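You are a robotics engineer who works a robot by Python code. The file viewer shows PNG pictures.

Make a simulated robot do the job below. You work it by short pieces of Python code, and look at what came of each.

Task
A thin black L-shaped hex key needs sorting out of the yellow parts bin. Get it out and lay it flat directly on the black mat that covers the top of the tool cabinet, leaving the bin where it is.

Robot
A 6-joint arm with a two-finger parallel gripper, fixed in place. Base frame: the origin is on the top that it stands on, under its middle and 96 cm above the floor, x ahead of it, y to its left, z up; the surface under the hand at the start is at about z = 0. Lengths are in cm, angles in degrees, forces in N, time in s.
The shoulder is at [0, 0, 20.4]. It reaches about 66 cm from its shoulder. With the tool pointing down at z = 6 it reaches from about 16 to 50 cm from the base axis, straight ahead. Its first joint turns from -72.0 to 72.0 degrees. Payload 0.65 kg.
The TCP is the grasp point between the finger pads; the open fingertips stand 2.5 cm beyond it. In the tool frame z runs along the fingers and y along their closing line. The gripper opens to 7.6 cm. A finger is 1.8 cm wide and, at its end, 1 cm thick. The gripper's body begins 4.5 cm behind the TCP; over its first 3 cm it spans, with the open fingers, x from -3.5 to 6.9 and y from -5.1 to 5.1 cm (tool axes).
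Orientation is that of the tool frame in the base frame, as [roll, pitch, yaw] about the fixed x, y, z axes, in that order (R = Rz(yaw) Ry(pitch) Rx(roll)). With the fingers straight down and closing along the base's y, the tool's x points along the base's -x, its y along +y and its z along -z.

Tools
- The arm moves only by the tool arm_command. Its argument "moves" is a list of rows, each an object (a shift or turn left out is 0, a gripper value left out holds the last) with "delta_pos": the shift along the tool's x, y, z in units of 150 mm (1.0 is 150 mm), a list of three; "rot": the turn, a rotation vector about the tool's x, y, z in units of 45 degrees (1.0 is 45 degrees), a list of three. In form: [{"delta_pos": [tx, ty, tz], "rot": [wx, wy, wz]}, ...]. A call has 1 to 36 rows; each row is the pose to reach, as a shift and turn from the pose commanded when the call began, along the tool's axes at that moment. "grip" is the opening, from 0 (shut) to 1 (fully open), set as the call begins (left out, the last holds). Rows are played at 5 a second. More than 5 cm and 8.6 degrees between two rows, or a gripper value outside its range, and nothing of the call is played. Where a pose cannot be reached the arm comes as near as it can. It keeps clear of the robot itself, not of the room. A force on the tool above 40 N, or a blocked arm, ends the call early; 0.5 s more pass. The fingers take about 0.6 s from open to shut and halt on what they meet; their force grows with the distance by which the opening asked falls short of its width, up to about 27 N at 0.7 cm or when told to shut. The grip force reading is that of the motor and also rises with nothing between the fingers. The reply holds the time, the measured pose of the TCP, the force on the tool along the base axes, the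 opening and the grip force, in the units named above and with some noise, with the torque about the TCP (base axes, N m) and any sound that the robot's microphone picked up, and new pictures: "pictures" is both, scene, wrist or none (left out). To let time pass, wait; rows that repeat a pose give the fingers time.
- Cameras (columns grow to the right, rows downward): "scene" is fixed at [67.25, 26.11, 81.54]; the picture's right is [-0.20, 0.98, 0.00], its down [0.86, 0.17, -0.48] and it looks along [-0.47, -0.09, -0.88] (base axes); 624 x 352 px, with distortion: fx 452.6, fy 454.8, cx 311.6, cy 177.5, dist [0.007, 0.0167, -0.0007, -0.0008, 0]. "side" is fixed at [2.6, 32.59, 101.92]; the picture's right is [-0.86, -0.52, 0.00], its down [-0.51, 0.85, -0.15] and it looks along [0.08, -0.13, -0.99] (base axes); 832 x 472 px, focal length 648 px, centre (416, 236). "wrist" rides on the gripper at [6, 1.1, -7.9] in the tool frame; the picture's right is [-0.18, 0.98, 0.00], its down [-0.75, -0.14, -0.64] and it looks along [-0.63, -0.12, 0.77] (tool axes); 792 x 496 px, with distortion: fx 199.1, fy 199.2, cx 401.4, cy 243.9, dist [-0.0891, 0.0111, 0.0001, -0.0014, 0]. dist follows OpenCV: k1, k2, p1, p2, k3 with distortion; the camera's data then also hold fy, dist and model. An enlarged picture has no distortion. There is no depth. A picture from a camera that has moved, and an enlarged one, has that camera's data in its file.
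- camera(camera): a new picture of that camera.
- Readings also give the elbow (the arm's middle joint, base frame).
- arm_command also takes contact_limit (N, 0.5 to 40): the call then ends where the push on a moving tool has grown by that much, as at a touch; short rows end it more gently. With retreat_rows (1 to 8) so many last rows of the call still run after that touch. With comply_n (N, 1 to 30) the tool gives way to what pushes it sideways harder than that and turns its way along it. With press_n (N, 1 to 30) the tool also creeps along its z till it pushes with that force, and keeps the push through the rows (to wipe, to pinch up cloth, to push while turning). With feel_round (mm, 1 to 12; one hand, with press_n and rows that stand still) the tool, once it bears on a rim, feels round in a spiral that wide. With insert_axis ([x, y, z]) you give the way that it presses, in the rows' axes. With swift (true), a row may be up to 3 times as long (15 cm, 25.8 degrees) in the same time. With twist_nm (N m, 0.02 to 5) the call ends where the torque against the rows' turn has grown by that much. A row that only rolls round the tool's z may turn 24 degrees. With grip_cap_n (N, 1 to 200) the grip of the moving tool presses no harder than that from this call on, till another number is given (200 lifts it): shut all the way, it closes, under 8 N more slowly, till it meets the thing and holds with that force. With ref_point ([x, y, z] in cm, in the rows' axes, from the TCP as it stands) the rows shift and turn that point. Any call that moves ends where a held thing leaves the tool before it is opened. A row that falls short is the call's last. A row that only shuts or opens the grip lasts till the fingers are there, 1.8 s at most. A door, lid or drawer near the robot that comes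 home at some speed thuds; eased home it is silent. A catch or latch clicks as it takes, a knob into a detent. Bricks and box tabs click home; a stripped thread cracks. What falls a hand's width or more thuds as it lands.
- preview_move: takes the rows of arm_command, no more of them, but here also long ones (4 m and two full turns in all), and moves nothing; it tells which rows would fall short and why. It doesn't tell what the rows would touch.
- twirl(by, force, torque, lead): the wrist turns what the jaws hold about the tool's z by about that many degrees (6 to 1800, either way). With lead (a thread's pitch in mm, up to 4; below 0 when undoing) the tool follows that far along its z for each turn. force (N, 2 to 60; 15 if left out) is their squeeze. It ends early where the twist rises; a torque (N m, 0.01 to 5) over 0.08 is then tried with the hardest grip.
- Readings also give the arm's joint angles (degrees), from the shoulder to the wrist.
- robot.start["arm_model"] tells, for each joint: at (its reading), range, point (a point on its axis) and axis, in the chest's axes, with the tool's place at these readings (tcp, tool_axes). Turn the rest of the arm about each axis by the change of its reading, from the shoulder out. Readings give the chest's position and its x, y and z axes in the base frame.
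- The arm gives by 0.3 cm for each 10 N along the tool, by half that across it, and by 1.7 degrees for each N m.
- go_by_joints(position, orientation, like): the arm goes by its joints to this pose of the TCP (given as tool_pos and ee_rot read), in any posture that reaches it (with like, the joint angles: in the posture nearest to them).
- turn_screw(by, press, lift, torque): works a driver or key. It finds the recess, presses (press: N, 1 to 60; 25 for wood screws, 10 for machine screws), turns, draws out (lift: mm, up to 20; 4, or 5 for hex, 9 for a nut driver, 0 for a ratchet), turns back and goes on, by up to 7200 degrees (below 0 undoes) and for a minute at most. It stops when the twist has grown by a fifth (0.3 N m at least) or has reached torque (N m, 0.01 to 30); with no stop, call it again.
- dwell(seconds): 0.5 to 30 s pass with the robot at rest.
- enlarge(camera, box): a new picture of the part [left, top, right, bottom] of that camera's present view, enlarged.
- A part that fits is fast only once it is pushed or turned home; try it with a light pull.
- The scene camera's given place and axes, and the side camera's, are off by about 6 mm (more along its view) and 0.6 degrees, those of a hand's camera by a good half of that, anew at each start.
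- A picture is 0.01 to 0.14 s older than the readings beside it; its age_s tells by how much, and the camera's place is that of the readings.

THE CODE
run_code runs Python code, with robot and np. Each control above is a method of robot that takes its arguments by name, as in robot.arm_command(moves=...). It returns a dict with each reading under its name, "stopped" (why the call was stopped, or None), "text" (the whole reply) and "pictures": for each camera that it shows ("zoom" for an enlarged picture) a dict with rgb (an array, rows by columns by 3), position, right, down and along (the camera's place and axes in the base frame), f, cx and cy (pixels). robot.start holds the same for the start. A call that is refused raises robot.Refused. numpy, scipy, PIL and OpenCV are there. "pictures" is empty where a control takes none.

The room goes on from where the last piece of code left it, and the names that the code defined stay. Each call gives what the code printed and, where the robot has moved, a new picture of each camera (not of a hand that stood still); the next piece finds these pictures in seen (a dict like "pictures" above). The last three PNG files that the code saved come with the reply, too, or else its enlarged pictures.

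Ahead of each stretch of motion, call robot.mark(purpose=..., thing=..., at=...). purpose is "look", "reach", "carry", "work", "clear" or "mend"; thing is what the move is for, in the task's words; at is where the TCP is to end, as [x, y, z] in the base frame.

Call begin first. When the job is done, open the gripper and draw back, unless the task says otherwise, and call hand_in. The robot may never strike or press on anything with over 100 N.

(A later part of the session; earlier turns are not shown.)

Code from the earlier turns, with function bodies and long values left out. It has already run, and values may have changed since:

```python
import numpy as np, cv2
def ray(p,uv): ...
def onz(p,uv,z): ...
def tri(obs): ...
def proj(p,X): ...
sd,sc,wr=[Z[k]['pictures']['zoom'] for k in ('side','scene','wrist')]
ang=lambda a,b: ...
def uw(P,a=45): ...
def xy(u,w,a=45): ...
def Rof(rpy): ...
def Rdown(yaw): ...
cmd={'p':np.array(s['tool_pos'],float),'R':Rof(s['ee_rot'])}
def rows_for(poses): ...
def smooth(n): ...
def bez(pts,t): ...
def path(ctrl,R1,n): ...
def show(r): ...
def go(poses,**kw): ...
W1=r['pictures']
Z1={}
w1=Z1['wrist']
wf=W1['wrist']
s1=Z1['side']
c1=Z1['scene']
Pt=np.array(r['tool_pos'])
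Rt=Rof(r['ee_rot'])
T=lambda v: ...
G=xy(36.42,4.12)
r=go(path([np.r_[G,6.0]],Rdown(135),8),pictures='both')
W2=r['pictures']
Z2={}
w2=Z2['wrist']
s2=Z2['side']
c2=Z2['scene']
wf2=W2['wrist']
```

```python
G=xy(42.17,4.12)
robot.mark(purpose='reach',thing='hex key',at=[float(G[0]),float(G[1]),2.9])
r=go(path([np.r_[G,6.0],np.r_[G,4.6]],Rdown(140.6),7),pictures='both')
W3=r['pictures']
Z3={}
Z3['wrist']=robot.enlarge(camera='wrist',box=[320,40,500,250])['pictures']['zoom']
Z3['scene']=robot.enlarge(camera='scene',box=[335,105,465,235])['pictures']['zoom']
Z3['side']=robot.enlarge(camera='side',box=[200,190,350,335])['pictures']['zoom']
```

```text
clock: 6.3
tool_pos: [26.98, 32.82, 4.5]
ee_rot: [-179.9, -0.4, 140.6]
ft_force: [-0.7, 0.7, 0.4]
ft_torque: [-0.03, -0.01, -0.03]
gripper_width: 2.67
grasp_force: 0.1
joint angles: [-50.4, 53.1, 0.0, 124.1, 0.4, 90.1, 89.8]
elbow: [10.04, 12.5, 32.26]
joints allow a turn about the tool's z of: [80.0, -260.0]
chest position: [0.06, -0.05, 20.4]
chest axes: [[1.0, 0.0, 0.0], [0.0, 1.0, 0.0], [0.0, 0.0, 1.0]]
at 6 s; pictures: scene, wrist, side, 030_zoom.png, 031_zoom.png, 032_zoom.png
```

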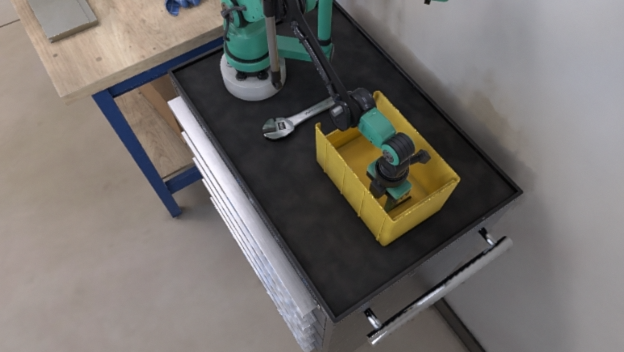

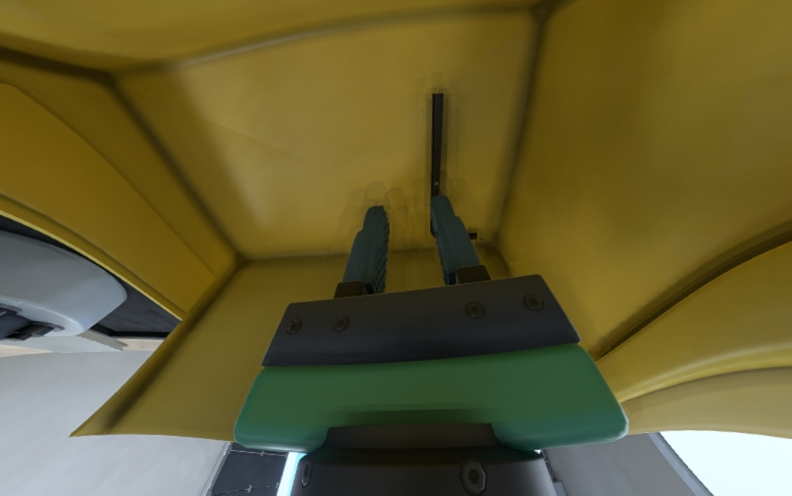

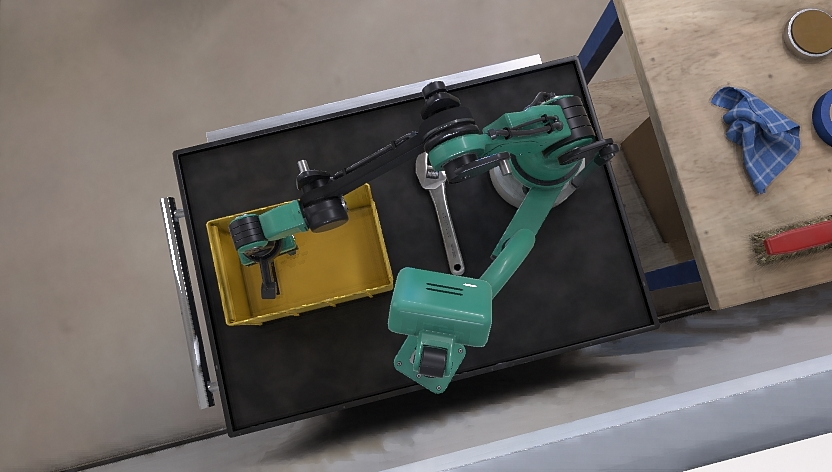

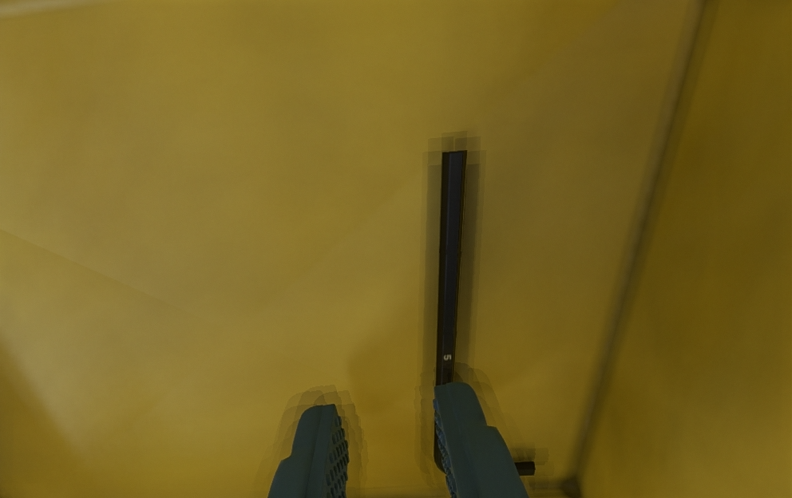

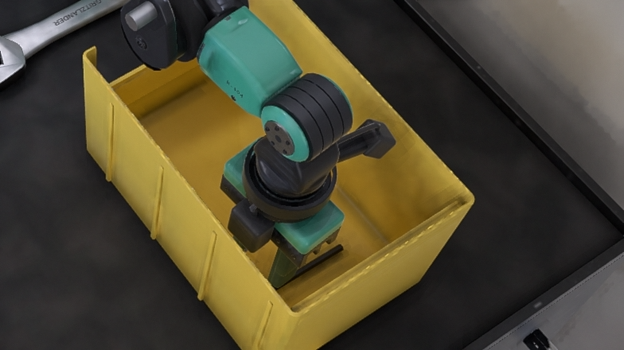

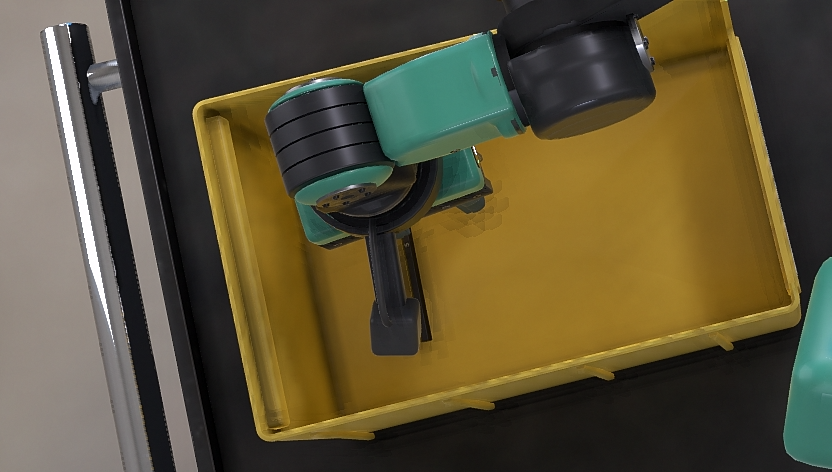

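```python
w3=Z3['wrist'];s3=Z3['side'];c3=Z3['scene'];wf3=W3['wrist']
Pt=np.array(r['tool_pos']);Rt=Rof(r['ee_rot']);tl=lambda P:Rt.inv().apply(P-Pt).round(2)
for n,uv in dict(tip=(454,152),dot=(447,357),low=(441,455),st=(534,468)).items(): print('wrist',n,uw(onz(w3,uv,0.6)),uw(onz(w3,uv,1.0)),tl(onz(w3,uv,0.6)))
for n,uv in dict(tip=(426,340),dot=(407,244)).items(): print('side',n,uw(onz(s3,uv,0.6)))
print('fingers',[tl(onz(w3,uv,Pt[2]-2.5)) for uv in [(336,404),(435,387)]])
print('old key in the new pic',proj(w3,[onz(w2,uv,0.6) for uv in [(594,28),(597,257),(593,365),(706,364)]]))
print('tri with old',tri([(w2,(597,257)),(w3,(447,357))]),tri([(w2,(594,28)),(w3,(454,152))]))
print('floor corner',tri([(w2,(777,392)),(w3,(571,487))]))
print('scene tip',uw(onz(c3,(341,247),0.6)),uw(onz(c2,(362,263),0.6)))
print('bin corners',[uw(onz(s3,uv,12.4)) for uv in [(194,105),(261,438),(800,322)]])
print(uw(Pt))
b=robot.enlarge(camera='wrist',box=[390,160,510,270])
a=robot.enlarge(camera='side',box=[240,235,320,315])
```

```text
wrist tip [44.69  9.83] [44.63  9.85] [5.41 2.96 3.93]
wrist dot [44.66  5.03] [44.61  5.2 ] [0.63 2.46 3.9 ]
wrist low [44.55  1.43] [44.49  1.72] [-2.93  2.    3.88]
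wrist st [47.92  0.57] [47.75  0.89] [-4.12  5.27  3.86]
side tip [44.2   9.73]
side dot [44.13  4.99]
fingers [array([ 0.44, -0.9 ,  2.5 ]), array([0.46, 1.93, 2.5 ])]
old key in the new pic [[346.6241638  164.00764396]
 [387.2928717  360.27840224]
 [401.39849842 451.07049445]
 [499.7724542  457.94577303]]
tri with old (array([30.57, 33.9 , -6.04]), [0.18, 0.18]) (array([ 26.13,  39.57, -11.38]), [0.05, 0.05])
floor corner (array([35.76, 34.54,  0.07]), [0.05, 0.05])
scene tip [43.92  9.33] [41.56  9.41]
bin corners [array([49.54, -1.21]), array([49.54, 13.42]), array([26.41, 14.13])]
[42.28  4.13]
at 6 s; pictures: 034_zoom.png, 035_zoom.png
```

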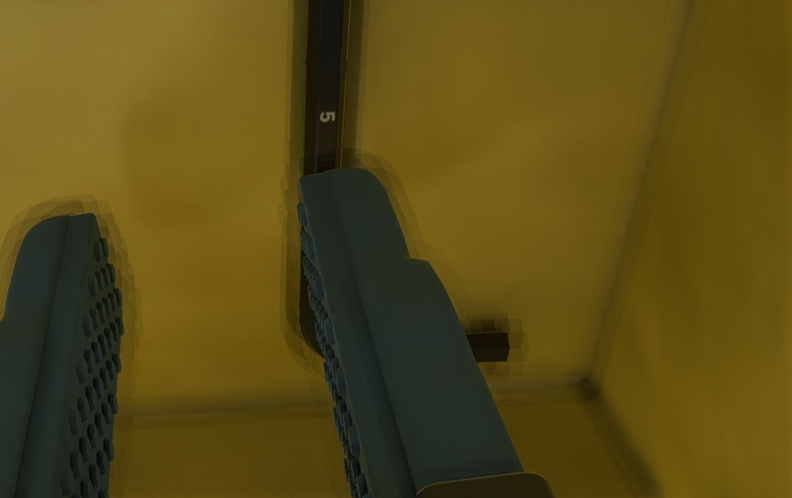

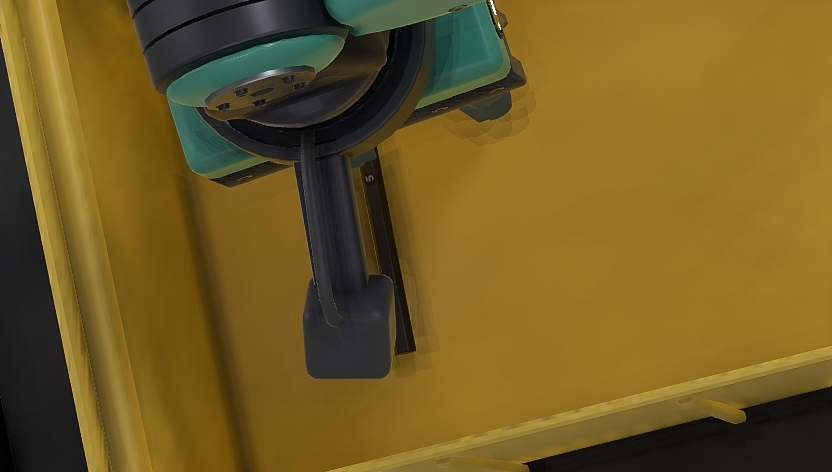

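```python
G=xy(43.15,4.15)
robot.mark(purpose='reach',thing='hex key',at=[float(G[0]),float(G[1]),2.9])
r=go(path([np.r_[G,4.6],np.r_[G,4.2]],Rdown(134.3),4),grip=0.58,pictures='both')
W4=r['pictures']
Z4={}
Z4['wrist']=robot.enlarge(camera='wrist',box=[320,60,510,270])['pictures']['zoom']
Z4['scene']=robot.enlarge(camera='scene',box=[345,125,465,235])['pictures']['zoom']
Z4['side']=robot.enlarge(camera='side',box=[200,195,330,330])['pictures']['zoom']
```

```text
clock: 7.5
tool_pos: [27.65, 33.59, 4.25]
ee_rot: [179.8, -0.2, 134.4]
ft_force: [-0.3, 1.3, -0.4]
ft_torque: [0.02, 0.01, -0.02]
gripper_width: 4.46
grasp_force: 0.0
joint angles: [-50.4, 56.2, 0.0, 122.6, 0.2, 89.9, 96.0]
elbow: [10.73, 12.76, 31.68]
joints allow a turn about the tool's z of: [70.0, -260.0]
chest position: [0.06, -0.05, 20.4]
chest axes: [[1.0, 0.0, 0.0], [0.0, 1.0, 0.0], [0.0, 0.0, 1.0]]
at 8 s; pictures: scene, wrist, side, 037_zoom.png, 038_zoom.png, 039_zoom.png
```

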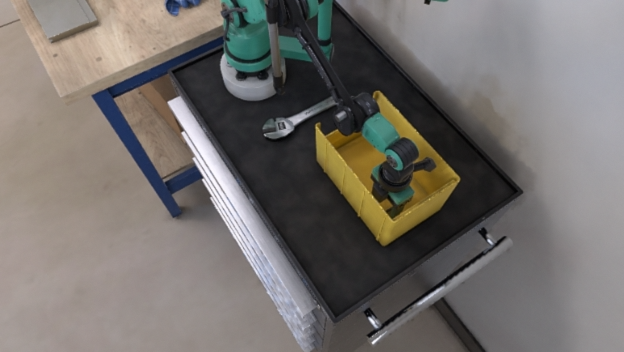

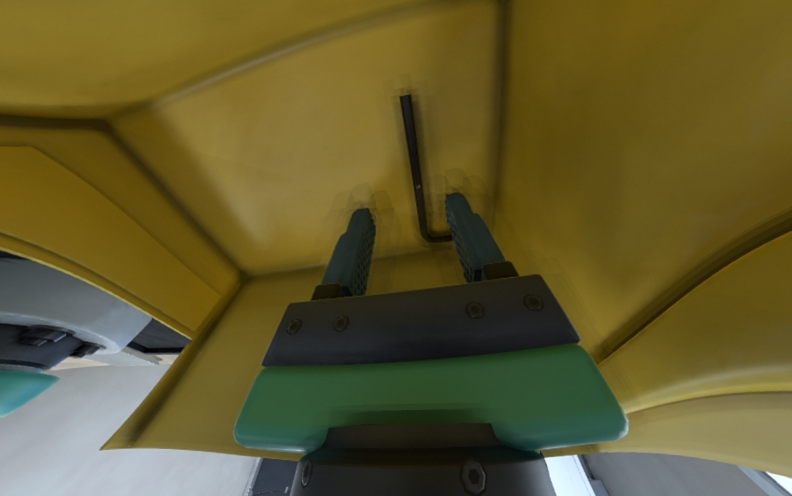

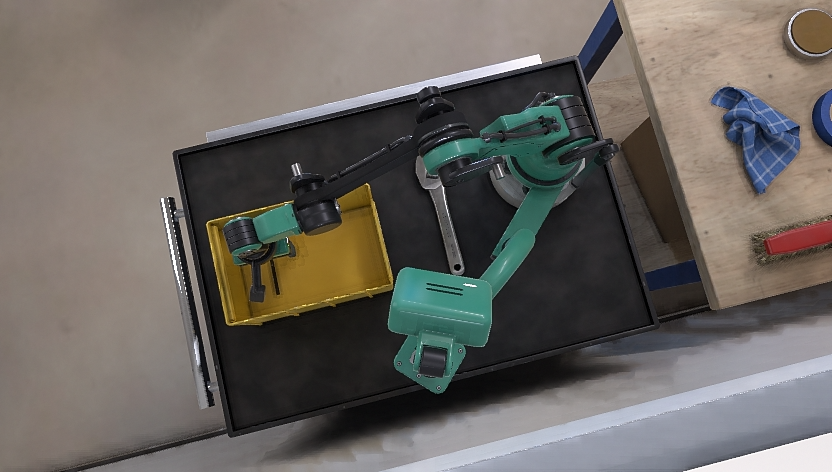

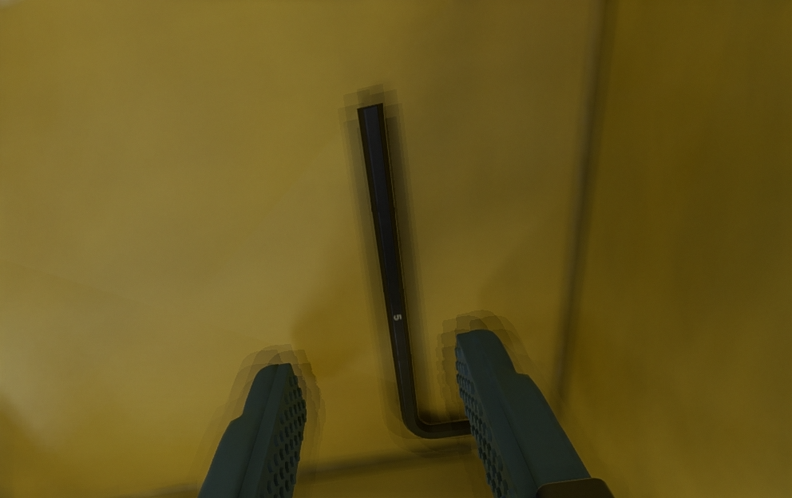

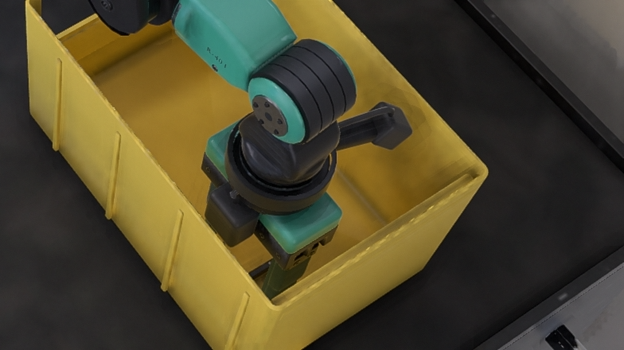

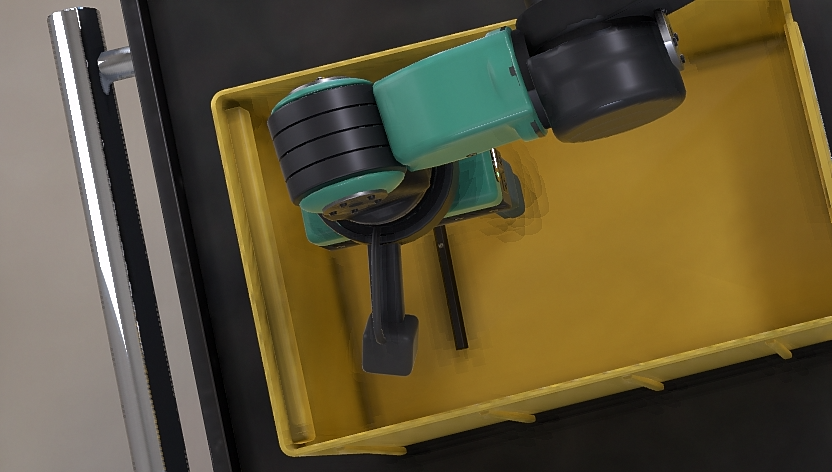

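```python
w4=Z4['wrist']
Pt=np.array(r['tool_pos']);Rt=Rof(r['ee_rot'])
for n,uv in dict(tip=(371,106),dot=(397,317),low=(409,410)).items(): print('wrist',n,uw(onz(w4,uv,0.6)),tl(onz(w4,uv,0.6)))
zs=[3.85,3.5,3.25,3.05,2.9,2.75,2.6,2.45,2.3]
r=go([(np.r_[G,zz],Rdown(134.3)) for zz in zs],contact_limit=2.5,pictures='both')
Z5=robot.enlarge(camera='wrist',box=[330,90,500,270])['pictures']['zoom']
```

```text
wrist tip [44.57  9.7 ] [5.5  1.2  3.67]
wrist dot [44.45  4.92] [0.72 1.13 3.66]
wrist low [44.39  1.63] [-2.57  1.1   3.64]
clock: 9.4
tool_pos: [27.66, 33.64, 2.88]
ee_rot: [179.9, -0.2, 134.5]
ft_force: [-0.2, 0.3, 0.7]
ft_torque: [0.01, 0.01, 0.0]
gripper_width: 4.46
grasp_force: 0.1
joint angles: [-50.5, 58.5, 0.0, 124.5, 0.2, 89.9, 96.0]
elbow: [10.91, 13.29, 30.79]
joints allow a turn about the tool's z of: [70.0, -260.0]
chest position: [0.06, -0.05, 20.4]
chest axes: [[1.0, 0.0, 0.0], [0.0, 1.0, 0.0], [0.0, 0.0, 1.0]]
stopped in row 7: the force on the tool changed by as much as was asked; the commanded pose now lies on the row's line, as far along as the tool got
at 9 s; pictures: scene, wrist, side, 042_zoom.png
```

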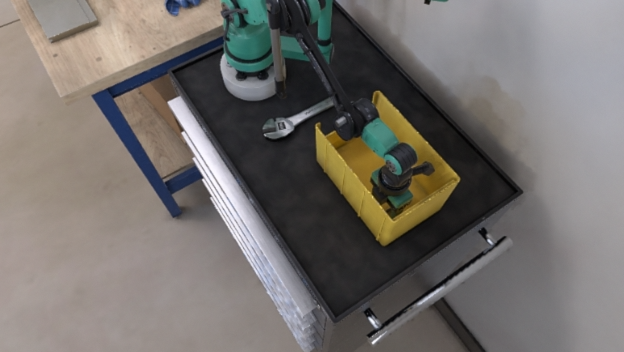

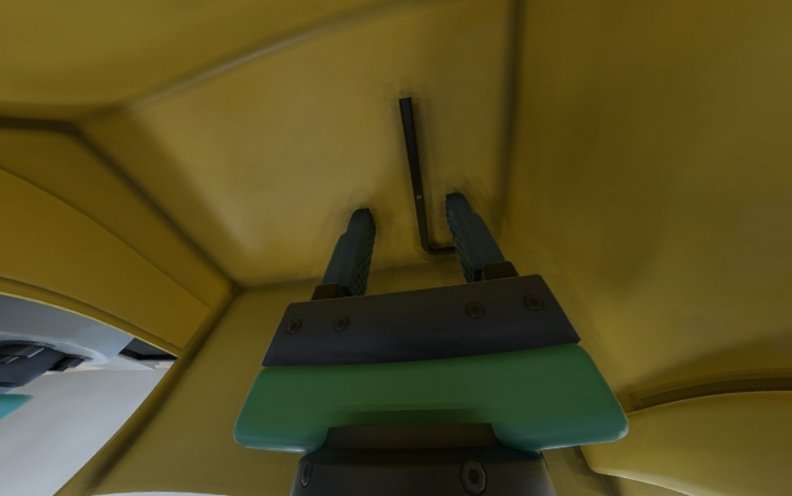

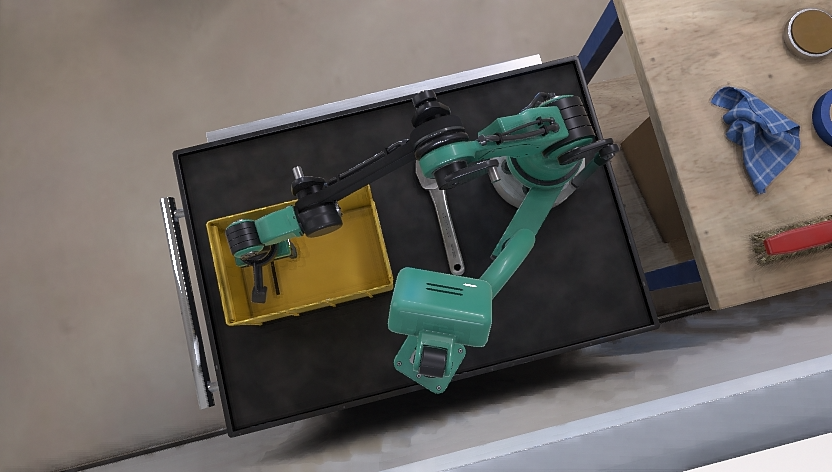

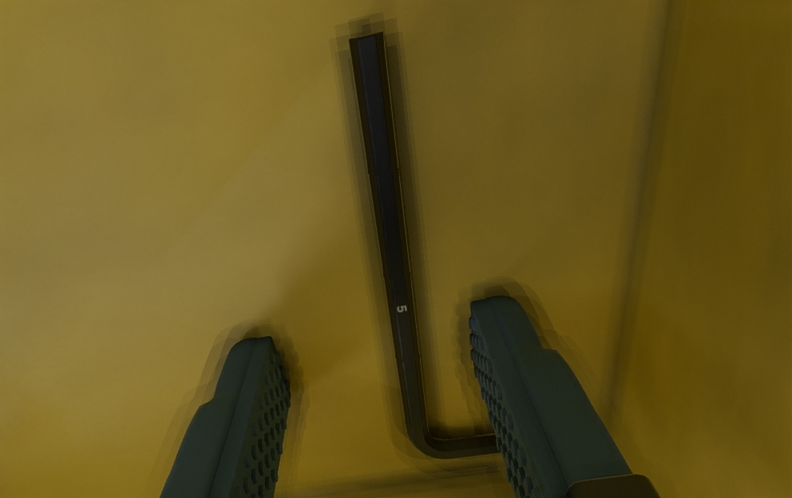

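```python
cmd['p']=np.r_[G,2.88];cmd['R']=Rdown(134.3)
r=go([(cmd['p'].copy(),cmd['R'])],grip=0.0,pictures='both')
Z6=robot.enlarge(camera='wrist',box=[330,90,500,270])['pictures']['zoom']
```

```text
clock: 10.1
tool_pos: [27.66, 33.63, 2.88]
ee_rot: [179.9, -0.2, 134.5]
ft_force: [0.8, 0.4, -0.9]
mean force: [0.19, -0.18, -0.02]
ft_torque: [-0.02, 0.03, 0.02]
gripper_width: 0.47
grasp_force: 26.9
joint angles: [-50.5, 58.5, 0.0, 124.5, 0.2, 89.9, 96.0]
elbow: [11.0, 13.19, 31.15]
joints allow a turn about the tool's z of: [70.0, -260.0]
chest position: [0.06, -0.05, 20.4]
chest axes: [[1.0, 0.0, 0.0], [0.0, 1.0, 0.0], [0.0, 0.0, 1.0]]
at 10 s; pictures: scene, wrist, side, 045_zoom.png
```

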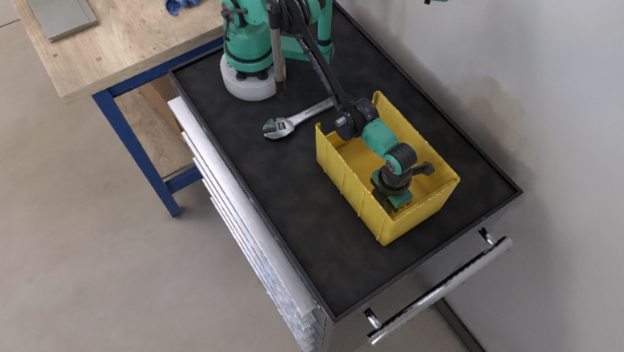

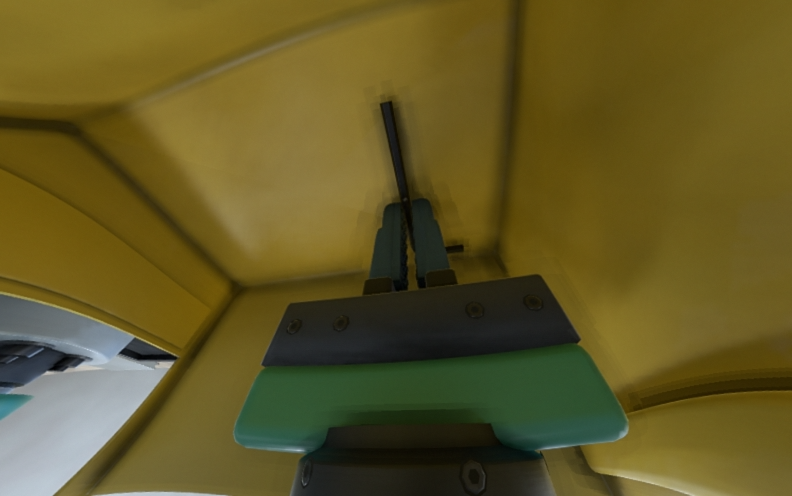

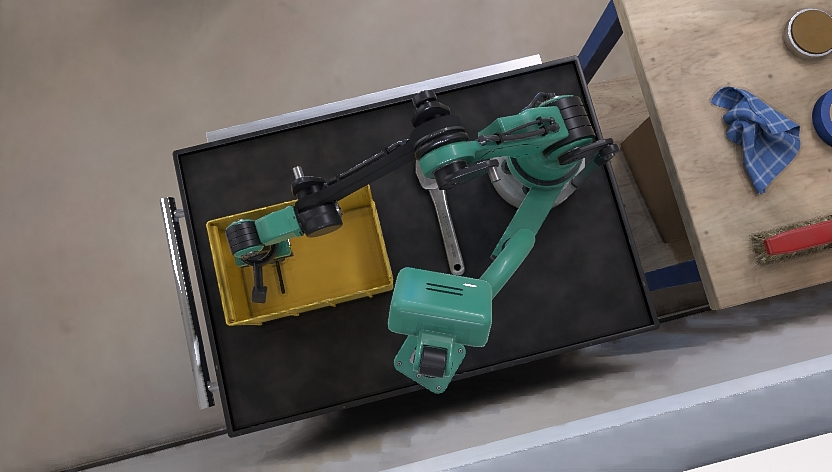

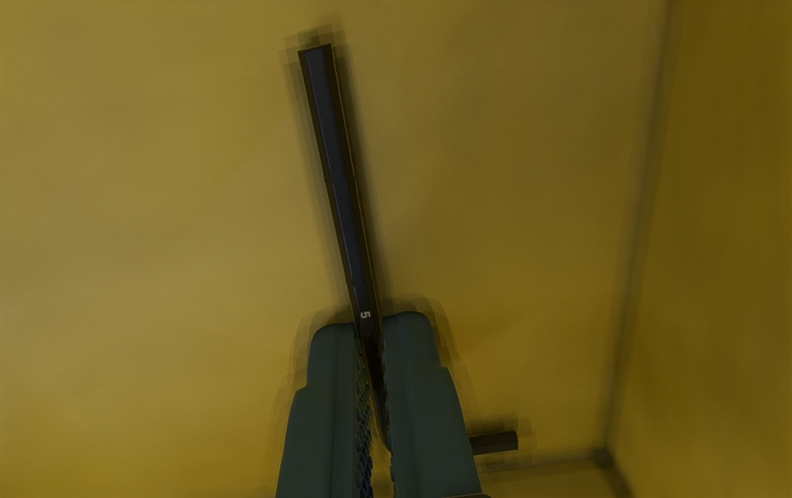

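```python
Pl=xy(37.0,-9.8)
robot.mark(purpose='carry',thing='hex key',at=[float(Pl[0]),float(Pl[1]),2.55])
G2=xy(41.5,4.15)
r=go(path([np.r_[G,6.0],np.r_[xy(42.3,4.15),11.0],np.r_[G2,17.0]],Rdown(134.3),10),pictures='both')
Z7=robot.enlarge(camera='wrist',box=[330,90,500,270])['pictures']['zoom']
Z7c=robot.enlarge(camera='scene',box=[345,115,445,215])['pictures']['zoom']
```

```text
clock: 12.4
tool_pos: [26.59, 32.37, 17.12]
ee_rot: [179.9, -0.2, 134.5]
ft_force: [0.6, -0.7, -0.7]
ft_torque: [-0.01, 0.0, 0.03]
gripper_width: 0.47
grasp_force: 27.3
joint angles: [-50.5, 36.9, 0.0, 97.9, 0.2, 89.9, 96.0]
elbow: [7.58, 9.29, 36.3]
joints allow a turn about the tool's z of: [70.0, -260.0]
chest position: [0.06, -0.05, 20.4]
chest axes: [[1.0, 0.0, 0.0], [0.0, 1.0, 0.0], [0.0, 0.0, 1.0]]
at 12 s; pictures: scene, wrist, side, 048_zoom.png, 049_zoom.png
```

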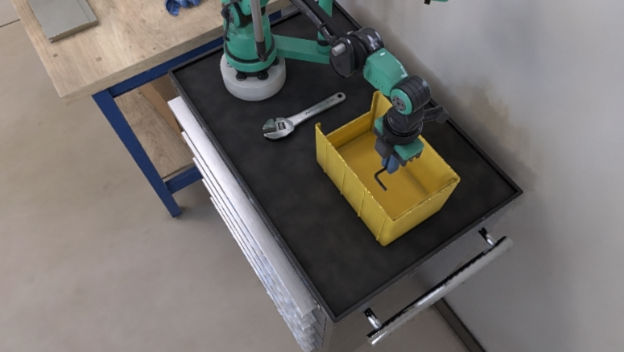

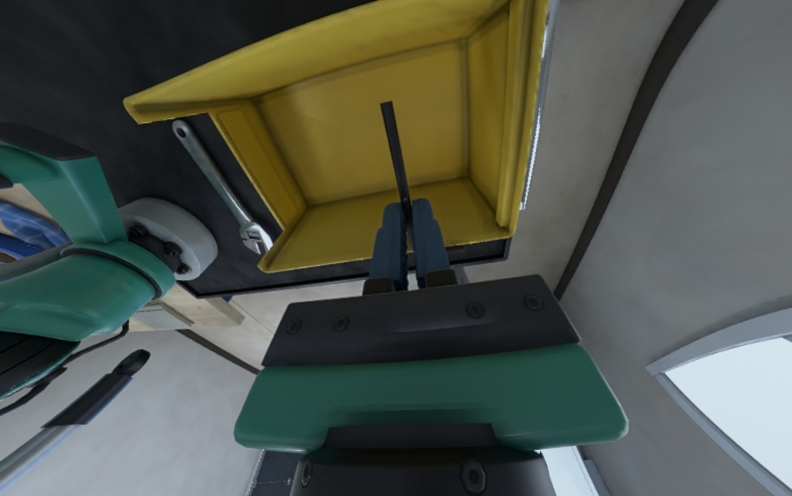

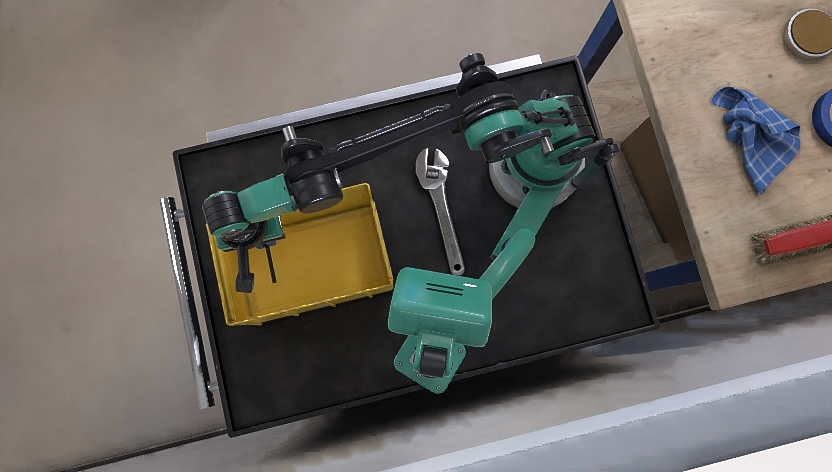

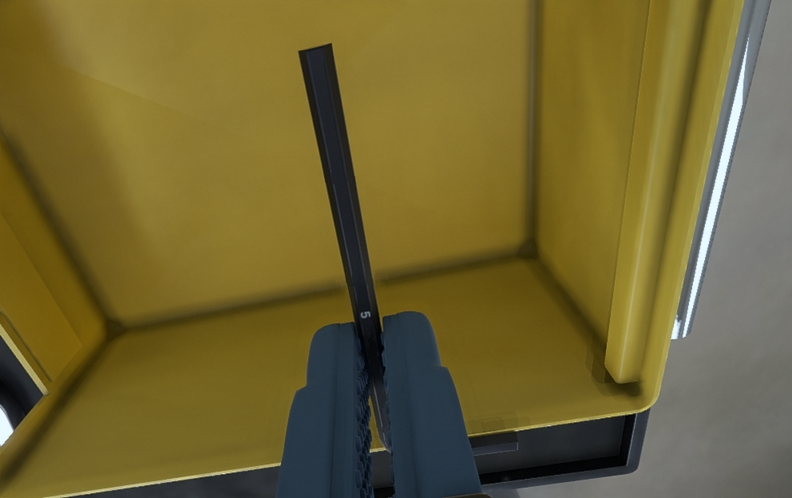

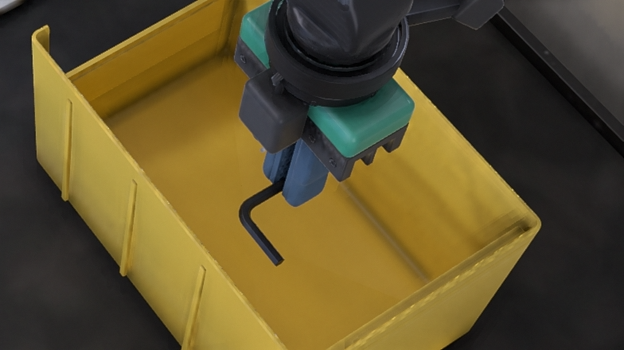

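```python
ss=lambda t:(lambda x:x*x*(3-2*x))(np.clip(t,0,1))
n=19;p0=cmd['p'].copy();ps=[]
for i in range(1,n+1):
    a=ss(i/12);b=ss((i-8)/(n-8))
    ps.append((np.r_[p0[:2]+(Pl-p0[:2])*a,p0[2]+0.6*np.sin(np.pi*min(i/12,1))+(3.6-p0[2])*b],Rdown(134.3+(200-134.3)*a)))
pts=np.array([[5.7,0,2.5],[-3.3,0,2.5],[-3.3,3.3,2.5],[0,1.3,2.5],[1.9,4.1,-4.5],[-1.9,4.1,-4.5],[7.7,0.7,-7.5],[7.0,2.3,-7.5]])
worst=99
for p,R in ps:
    for q in p+R.apply(pts):
        w=uw(q)[1];worst=min(worst,max(q[2]-12.8,-1.9-w))
print('least clearance',worst)
pv=robot.preview_move(moves=rows_for(ps))['text'];print(pv)
if worst>1.3 and 'every row is in reach' in pv:
    r=go(ps,pictures='both')
    Z8=robot.enlarge(camera='wrist',box=[330,90,500,270])['pictures']['zoom']
    Z8c=robot.enlarge(camera='scene',box=[270,150,400,280])['pictures']['zoom']
```

```text
least clearance 1.8552914270615126
every row is in reach
clock: 16.5
tool_pos: [33.09, 19.4, 3.56]
ee_rot: [-180.0, -0.2, -160.0]
ft_force: [0.0, -1.0, -0.4]
ft_torque: [-0.03, 0.03, -0.02]
gripper_width: 0.47
grasp_force: 27.2
joint angles: [-30.3, 46.1, 0.0, 135.0, 0.0, 90.2, 10.3]
elbow: [12.43, 7.5, 34.24]
joints allow a turn about the tool's z of: [160.0, -180.0]
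chest position: [0.06, -0.05, 20.4]
chest axes: [[1.0, 0.0, 0.0], [0.0, 1.0, 0.0], [0.0, 0.0, 1.0]]
at 17 s; pictures: scene, wrist, side, 053_zoom.png, 054_zoom.png
```

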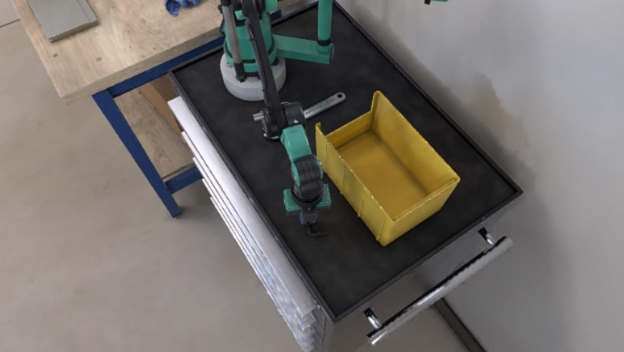

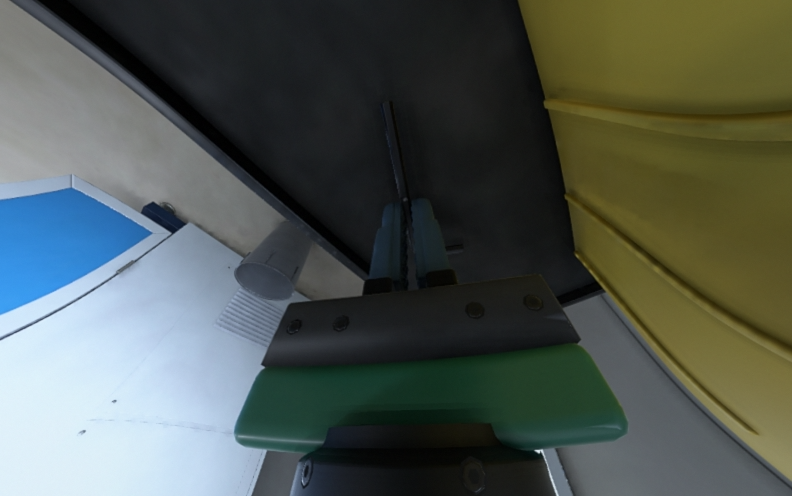

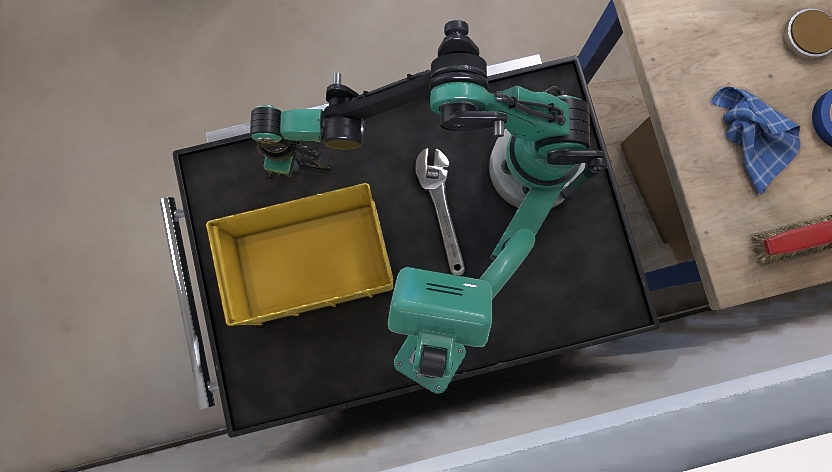

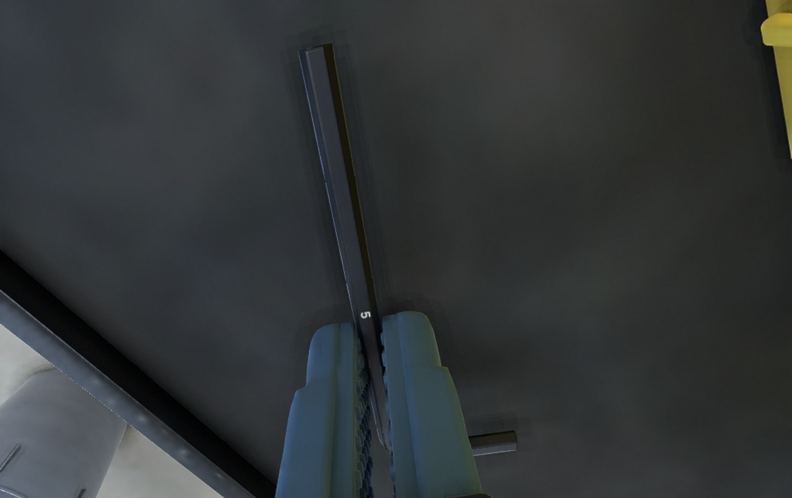

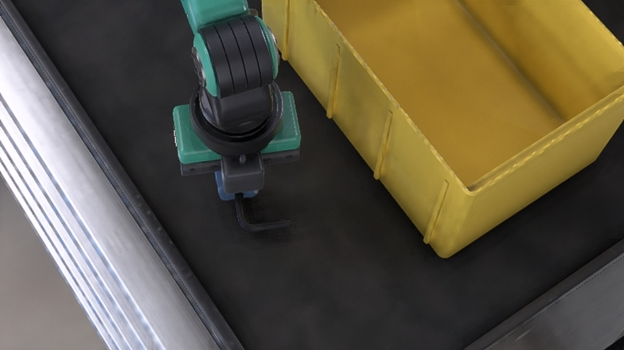

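```python
zs=[3.25,2.95,2.75,2.6,2.45,2.3,2.15,2.0]
r=go([(np.r_[Pl,zz],Rdown(200)) for zz in zs],contact_limit=2.5,pictures='wrist')
Z9=robot.enlarge(camera='wrist',box=[330,90,500,270])['pictures']['zoom']
```

```text
clock: 18.4
tool_pos: [33.24, 19.4, 2.64]
ee_rot: [-180.0, -0.2, -160.0]
ft_force: [-0.8, 0.3, 1.5]
ft_torque: [0.01, -0.03, 0.02]
gripper_width: 0.47
grasp_force: 27.1
joint angles: [-30.3, 48.2, 0.0, 137.0, 0.0, 90.2, 10.3]
elbow: [13.03, 7.55, 33.64]
joints allow a turn about the tool's z of: [160.0, -180.0]
chest position: [0.06, -0.05, 20.4]
chest axes: [[1.0, 0.0, 0.0], [0.0, 1.0, 0.0], [0.0, 0.0, 1.0]]
stopped in row 7: the force on the tool changed by as much as was asked; the commanded pose now lies on the row's line, as far along as the tool got
at 18 s; pictures: scene, wrist, side, 057_zoom.png
```

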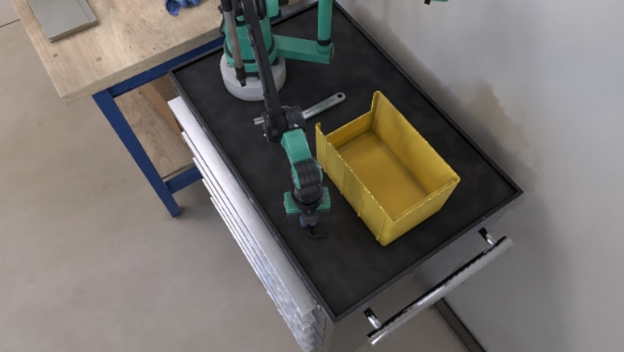

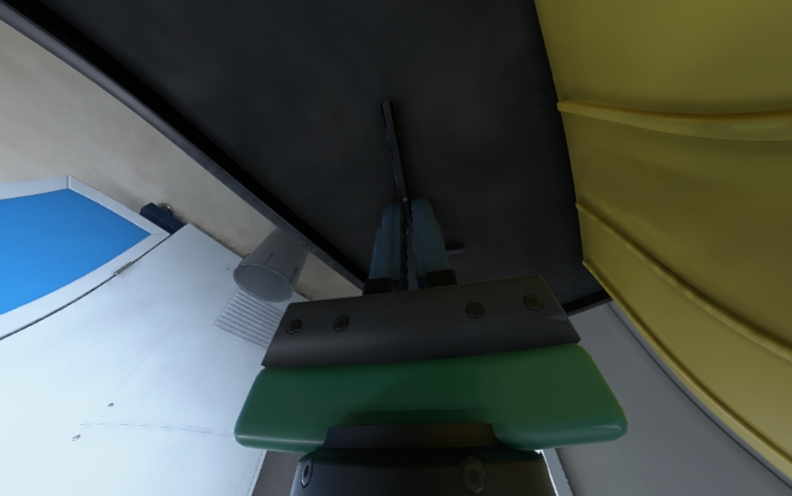

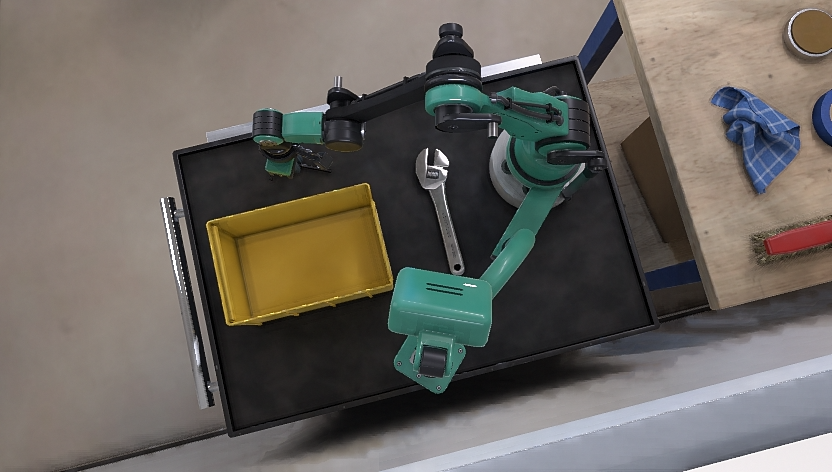

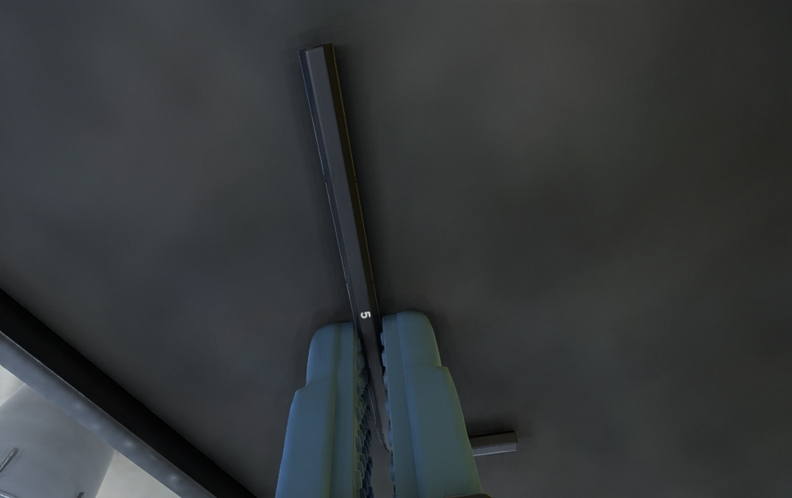

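```python
cmd['p']=np.r_[Pl,2.64];cmd['R']=Rdown(200)
robot.mark(purpose='clear',thing='hex key',at=[float(Pl[0]),float(Pl[1]),20.0])
r=go([(cmd['p'].copy(),cmd['R'])],grip=0.35)
if r['gripper_width']>1.5:
    r=go(path([np.r_[Pl,20.0]],Rdown(200),9),grip=1.0,pictures='both')
    Za=robot.enlarge(camera='wrist',box=[340,70,500,210])['pictures']['zoom']
    Zb=robot.enlarge(camera='scene',box=[275,185,365,265])['pictures']['zoom']
    Zc=robot.enlarge(camera='side',box=[190,110,410,340])['pictures']['zoom']
```

```text
clock: 19.1
tool_pos: [33.24, 19.4, 2.64]
ee_rot: [-180.0, -0.2, -160.0]
ft_force: [0.6, 0.1, -1.1]
mean force: [-0.1, -0.03, 0.19]
ft_torque: [0.02, 0.03, 0.0]
gripper_width: 2.69
grasp_force: 0.0
joint angles: [-30.3, 48.2, 0.0, 137.0, 0.0, 90.2, 10.3]
elbow: [13.03, 7.55, 33.64]
joints allow a turn about the tool's z of: [160.0, -180.0]
chest position: [0.06, -0.05, 20.4]
chest axes: [[1.0, 0.0, 0.0], [0.0, 1.0, 0.0], [0.0, 0.0, 1.0]]
clock: 21.3
tool_pos: [33.21, 19.27, 19.96]
ee_rot: [-180.0, -0.2, -160.0]
ft_force: [-0.3, -0.5, -0.9]
ft_torque: [-0.03, 0.03, -0.01]
gripper_width: 7.58
grasp_force: 0.0
joint angles: [-30.2, 25.5, 0.0, 95.6, 0.0, 90.2, 10.2]
elbow: [7.44, 4.3, 38.39]
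joints allow a turn about the tool's z of: [160.0, -180.0]
chest position: [0.06, -0.05, 20.4]
chest axes: [[1.0, 0.0, 0.0], [0.0, 1.0, 0.0], [0.0, 0.0, 1.0]]
at 21 s; pictures: scene, wrist, side, 061_zoom.png, 062_zoom.png, 063_zoom.png
```

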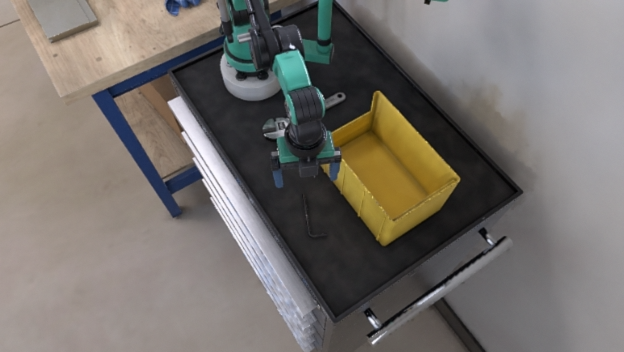

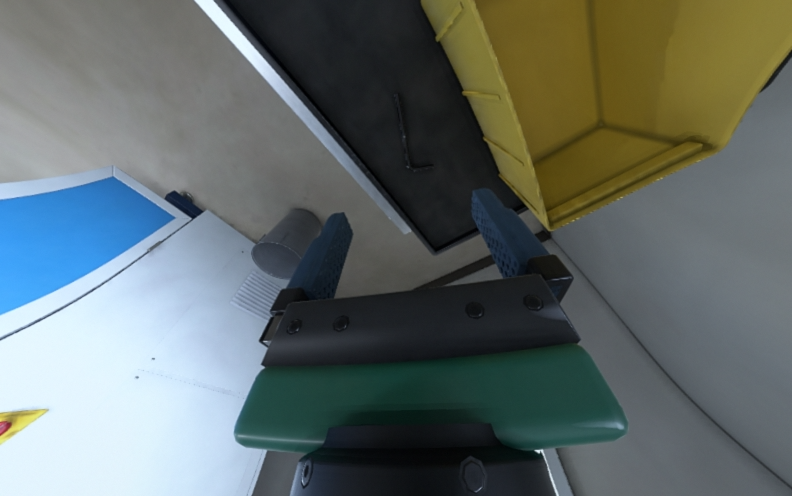

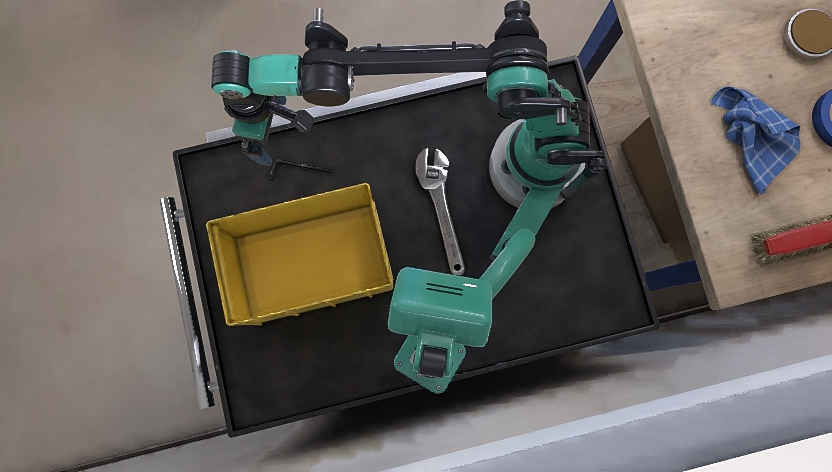

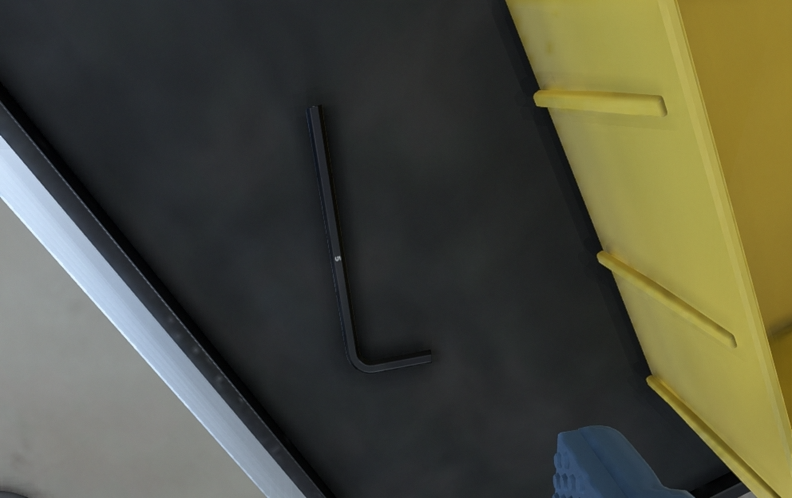

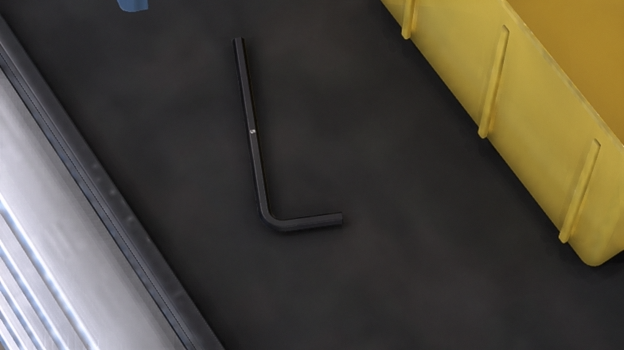

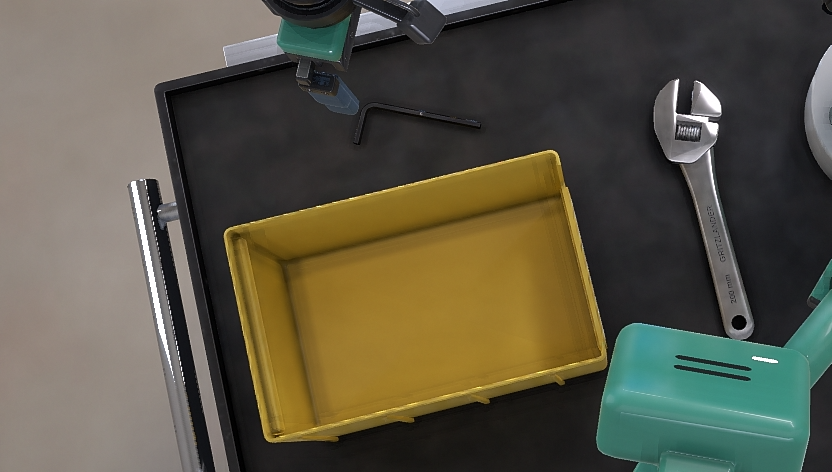

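Request:
hand_in()

```text
Handed in.
```

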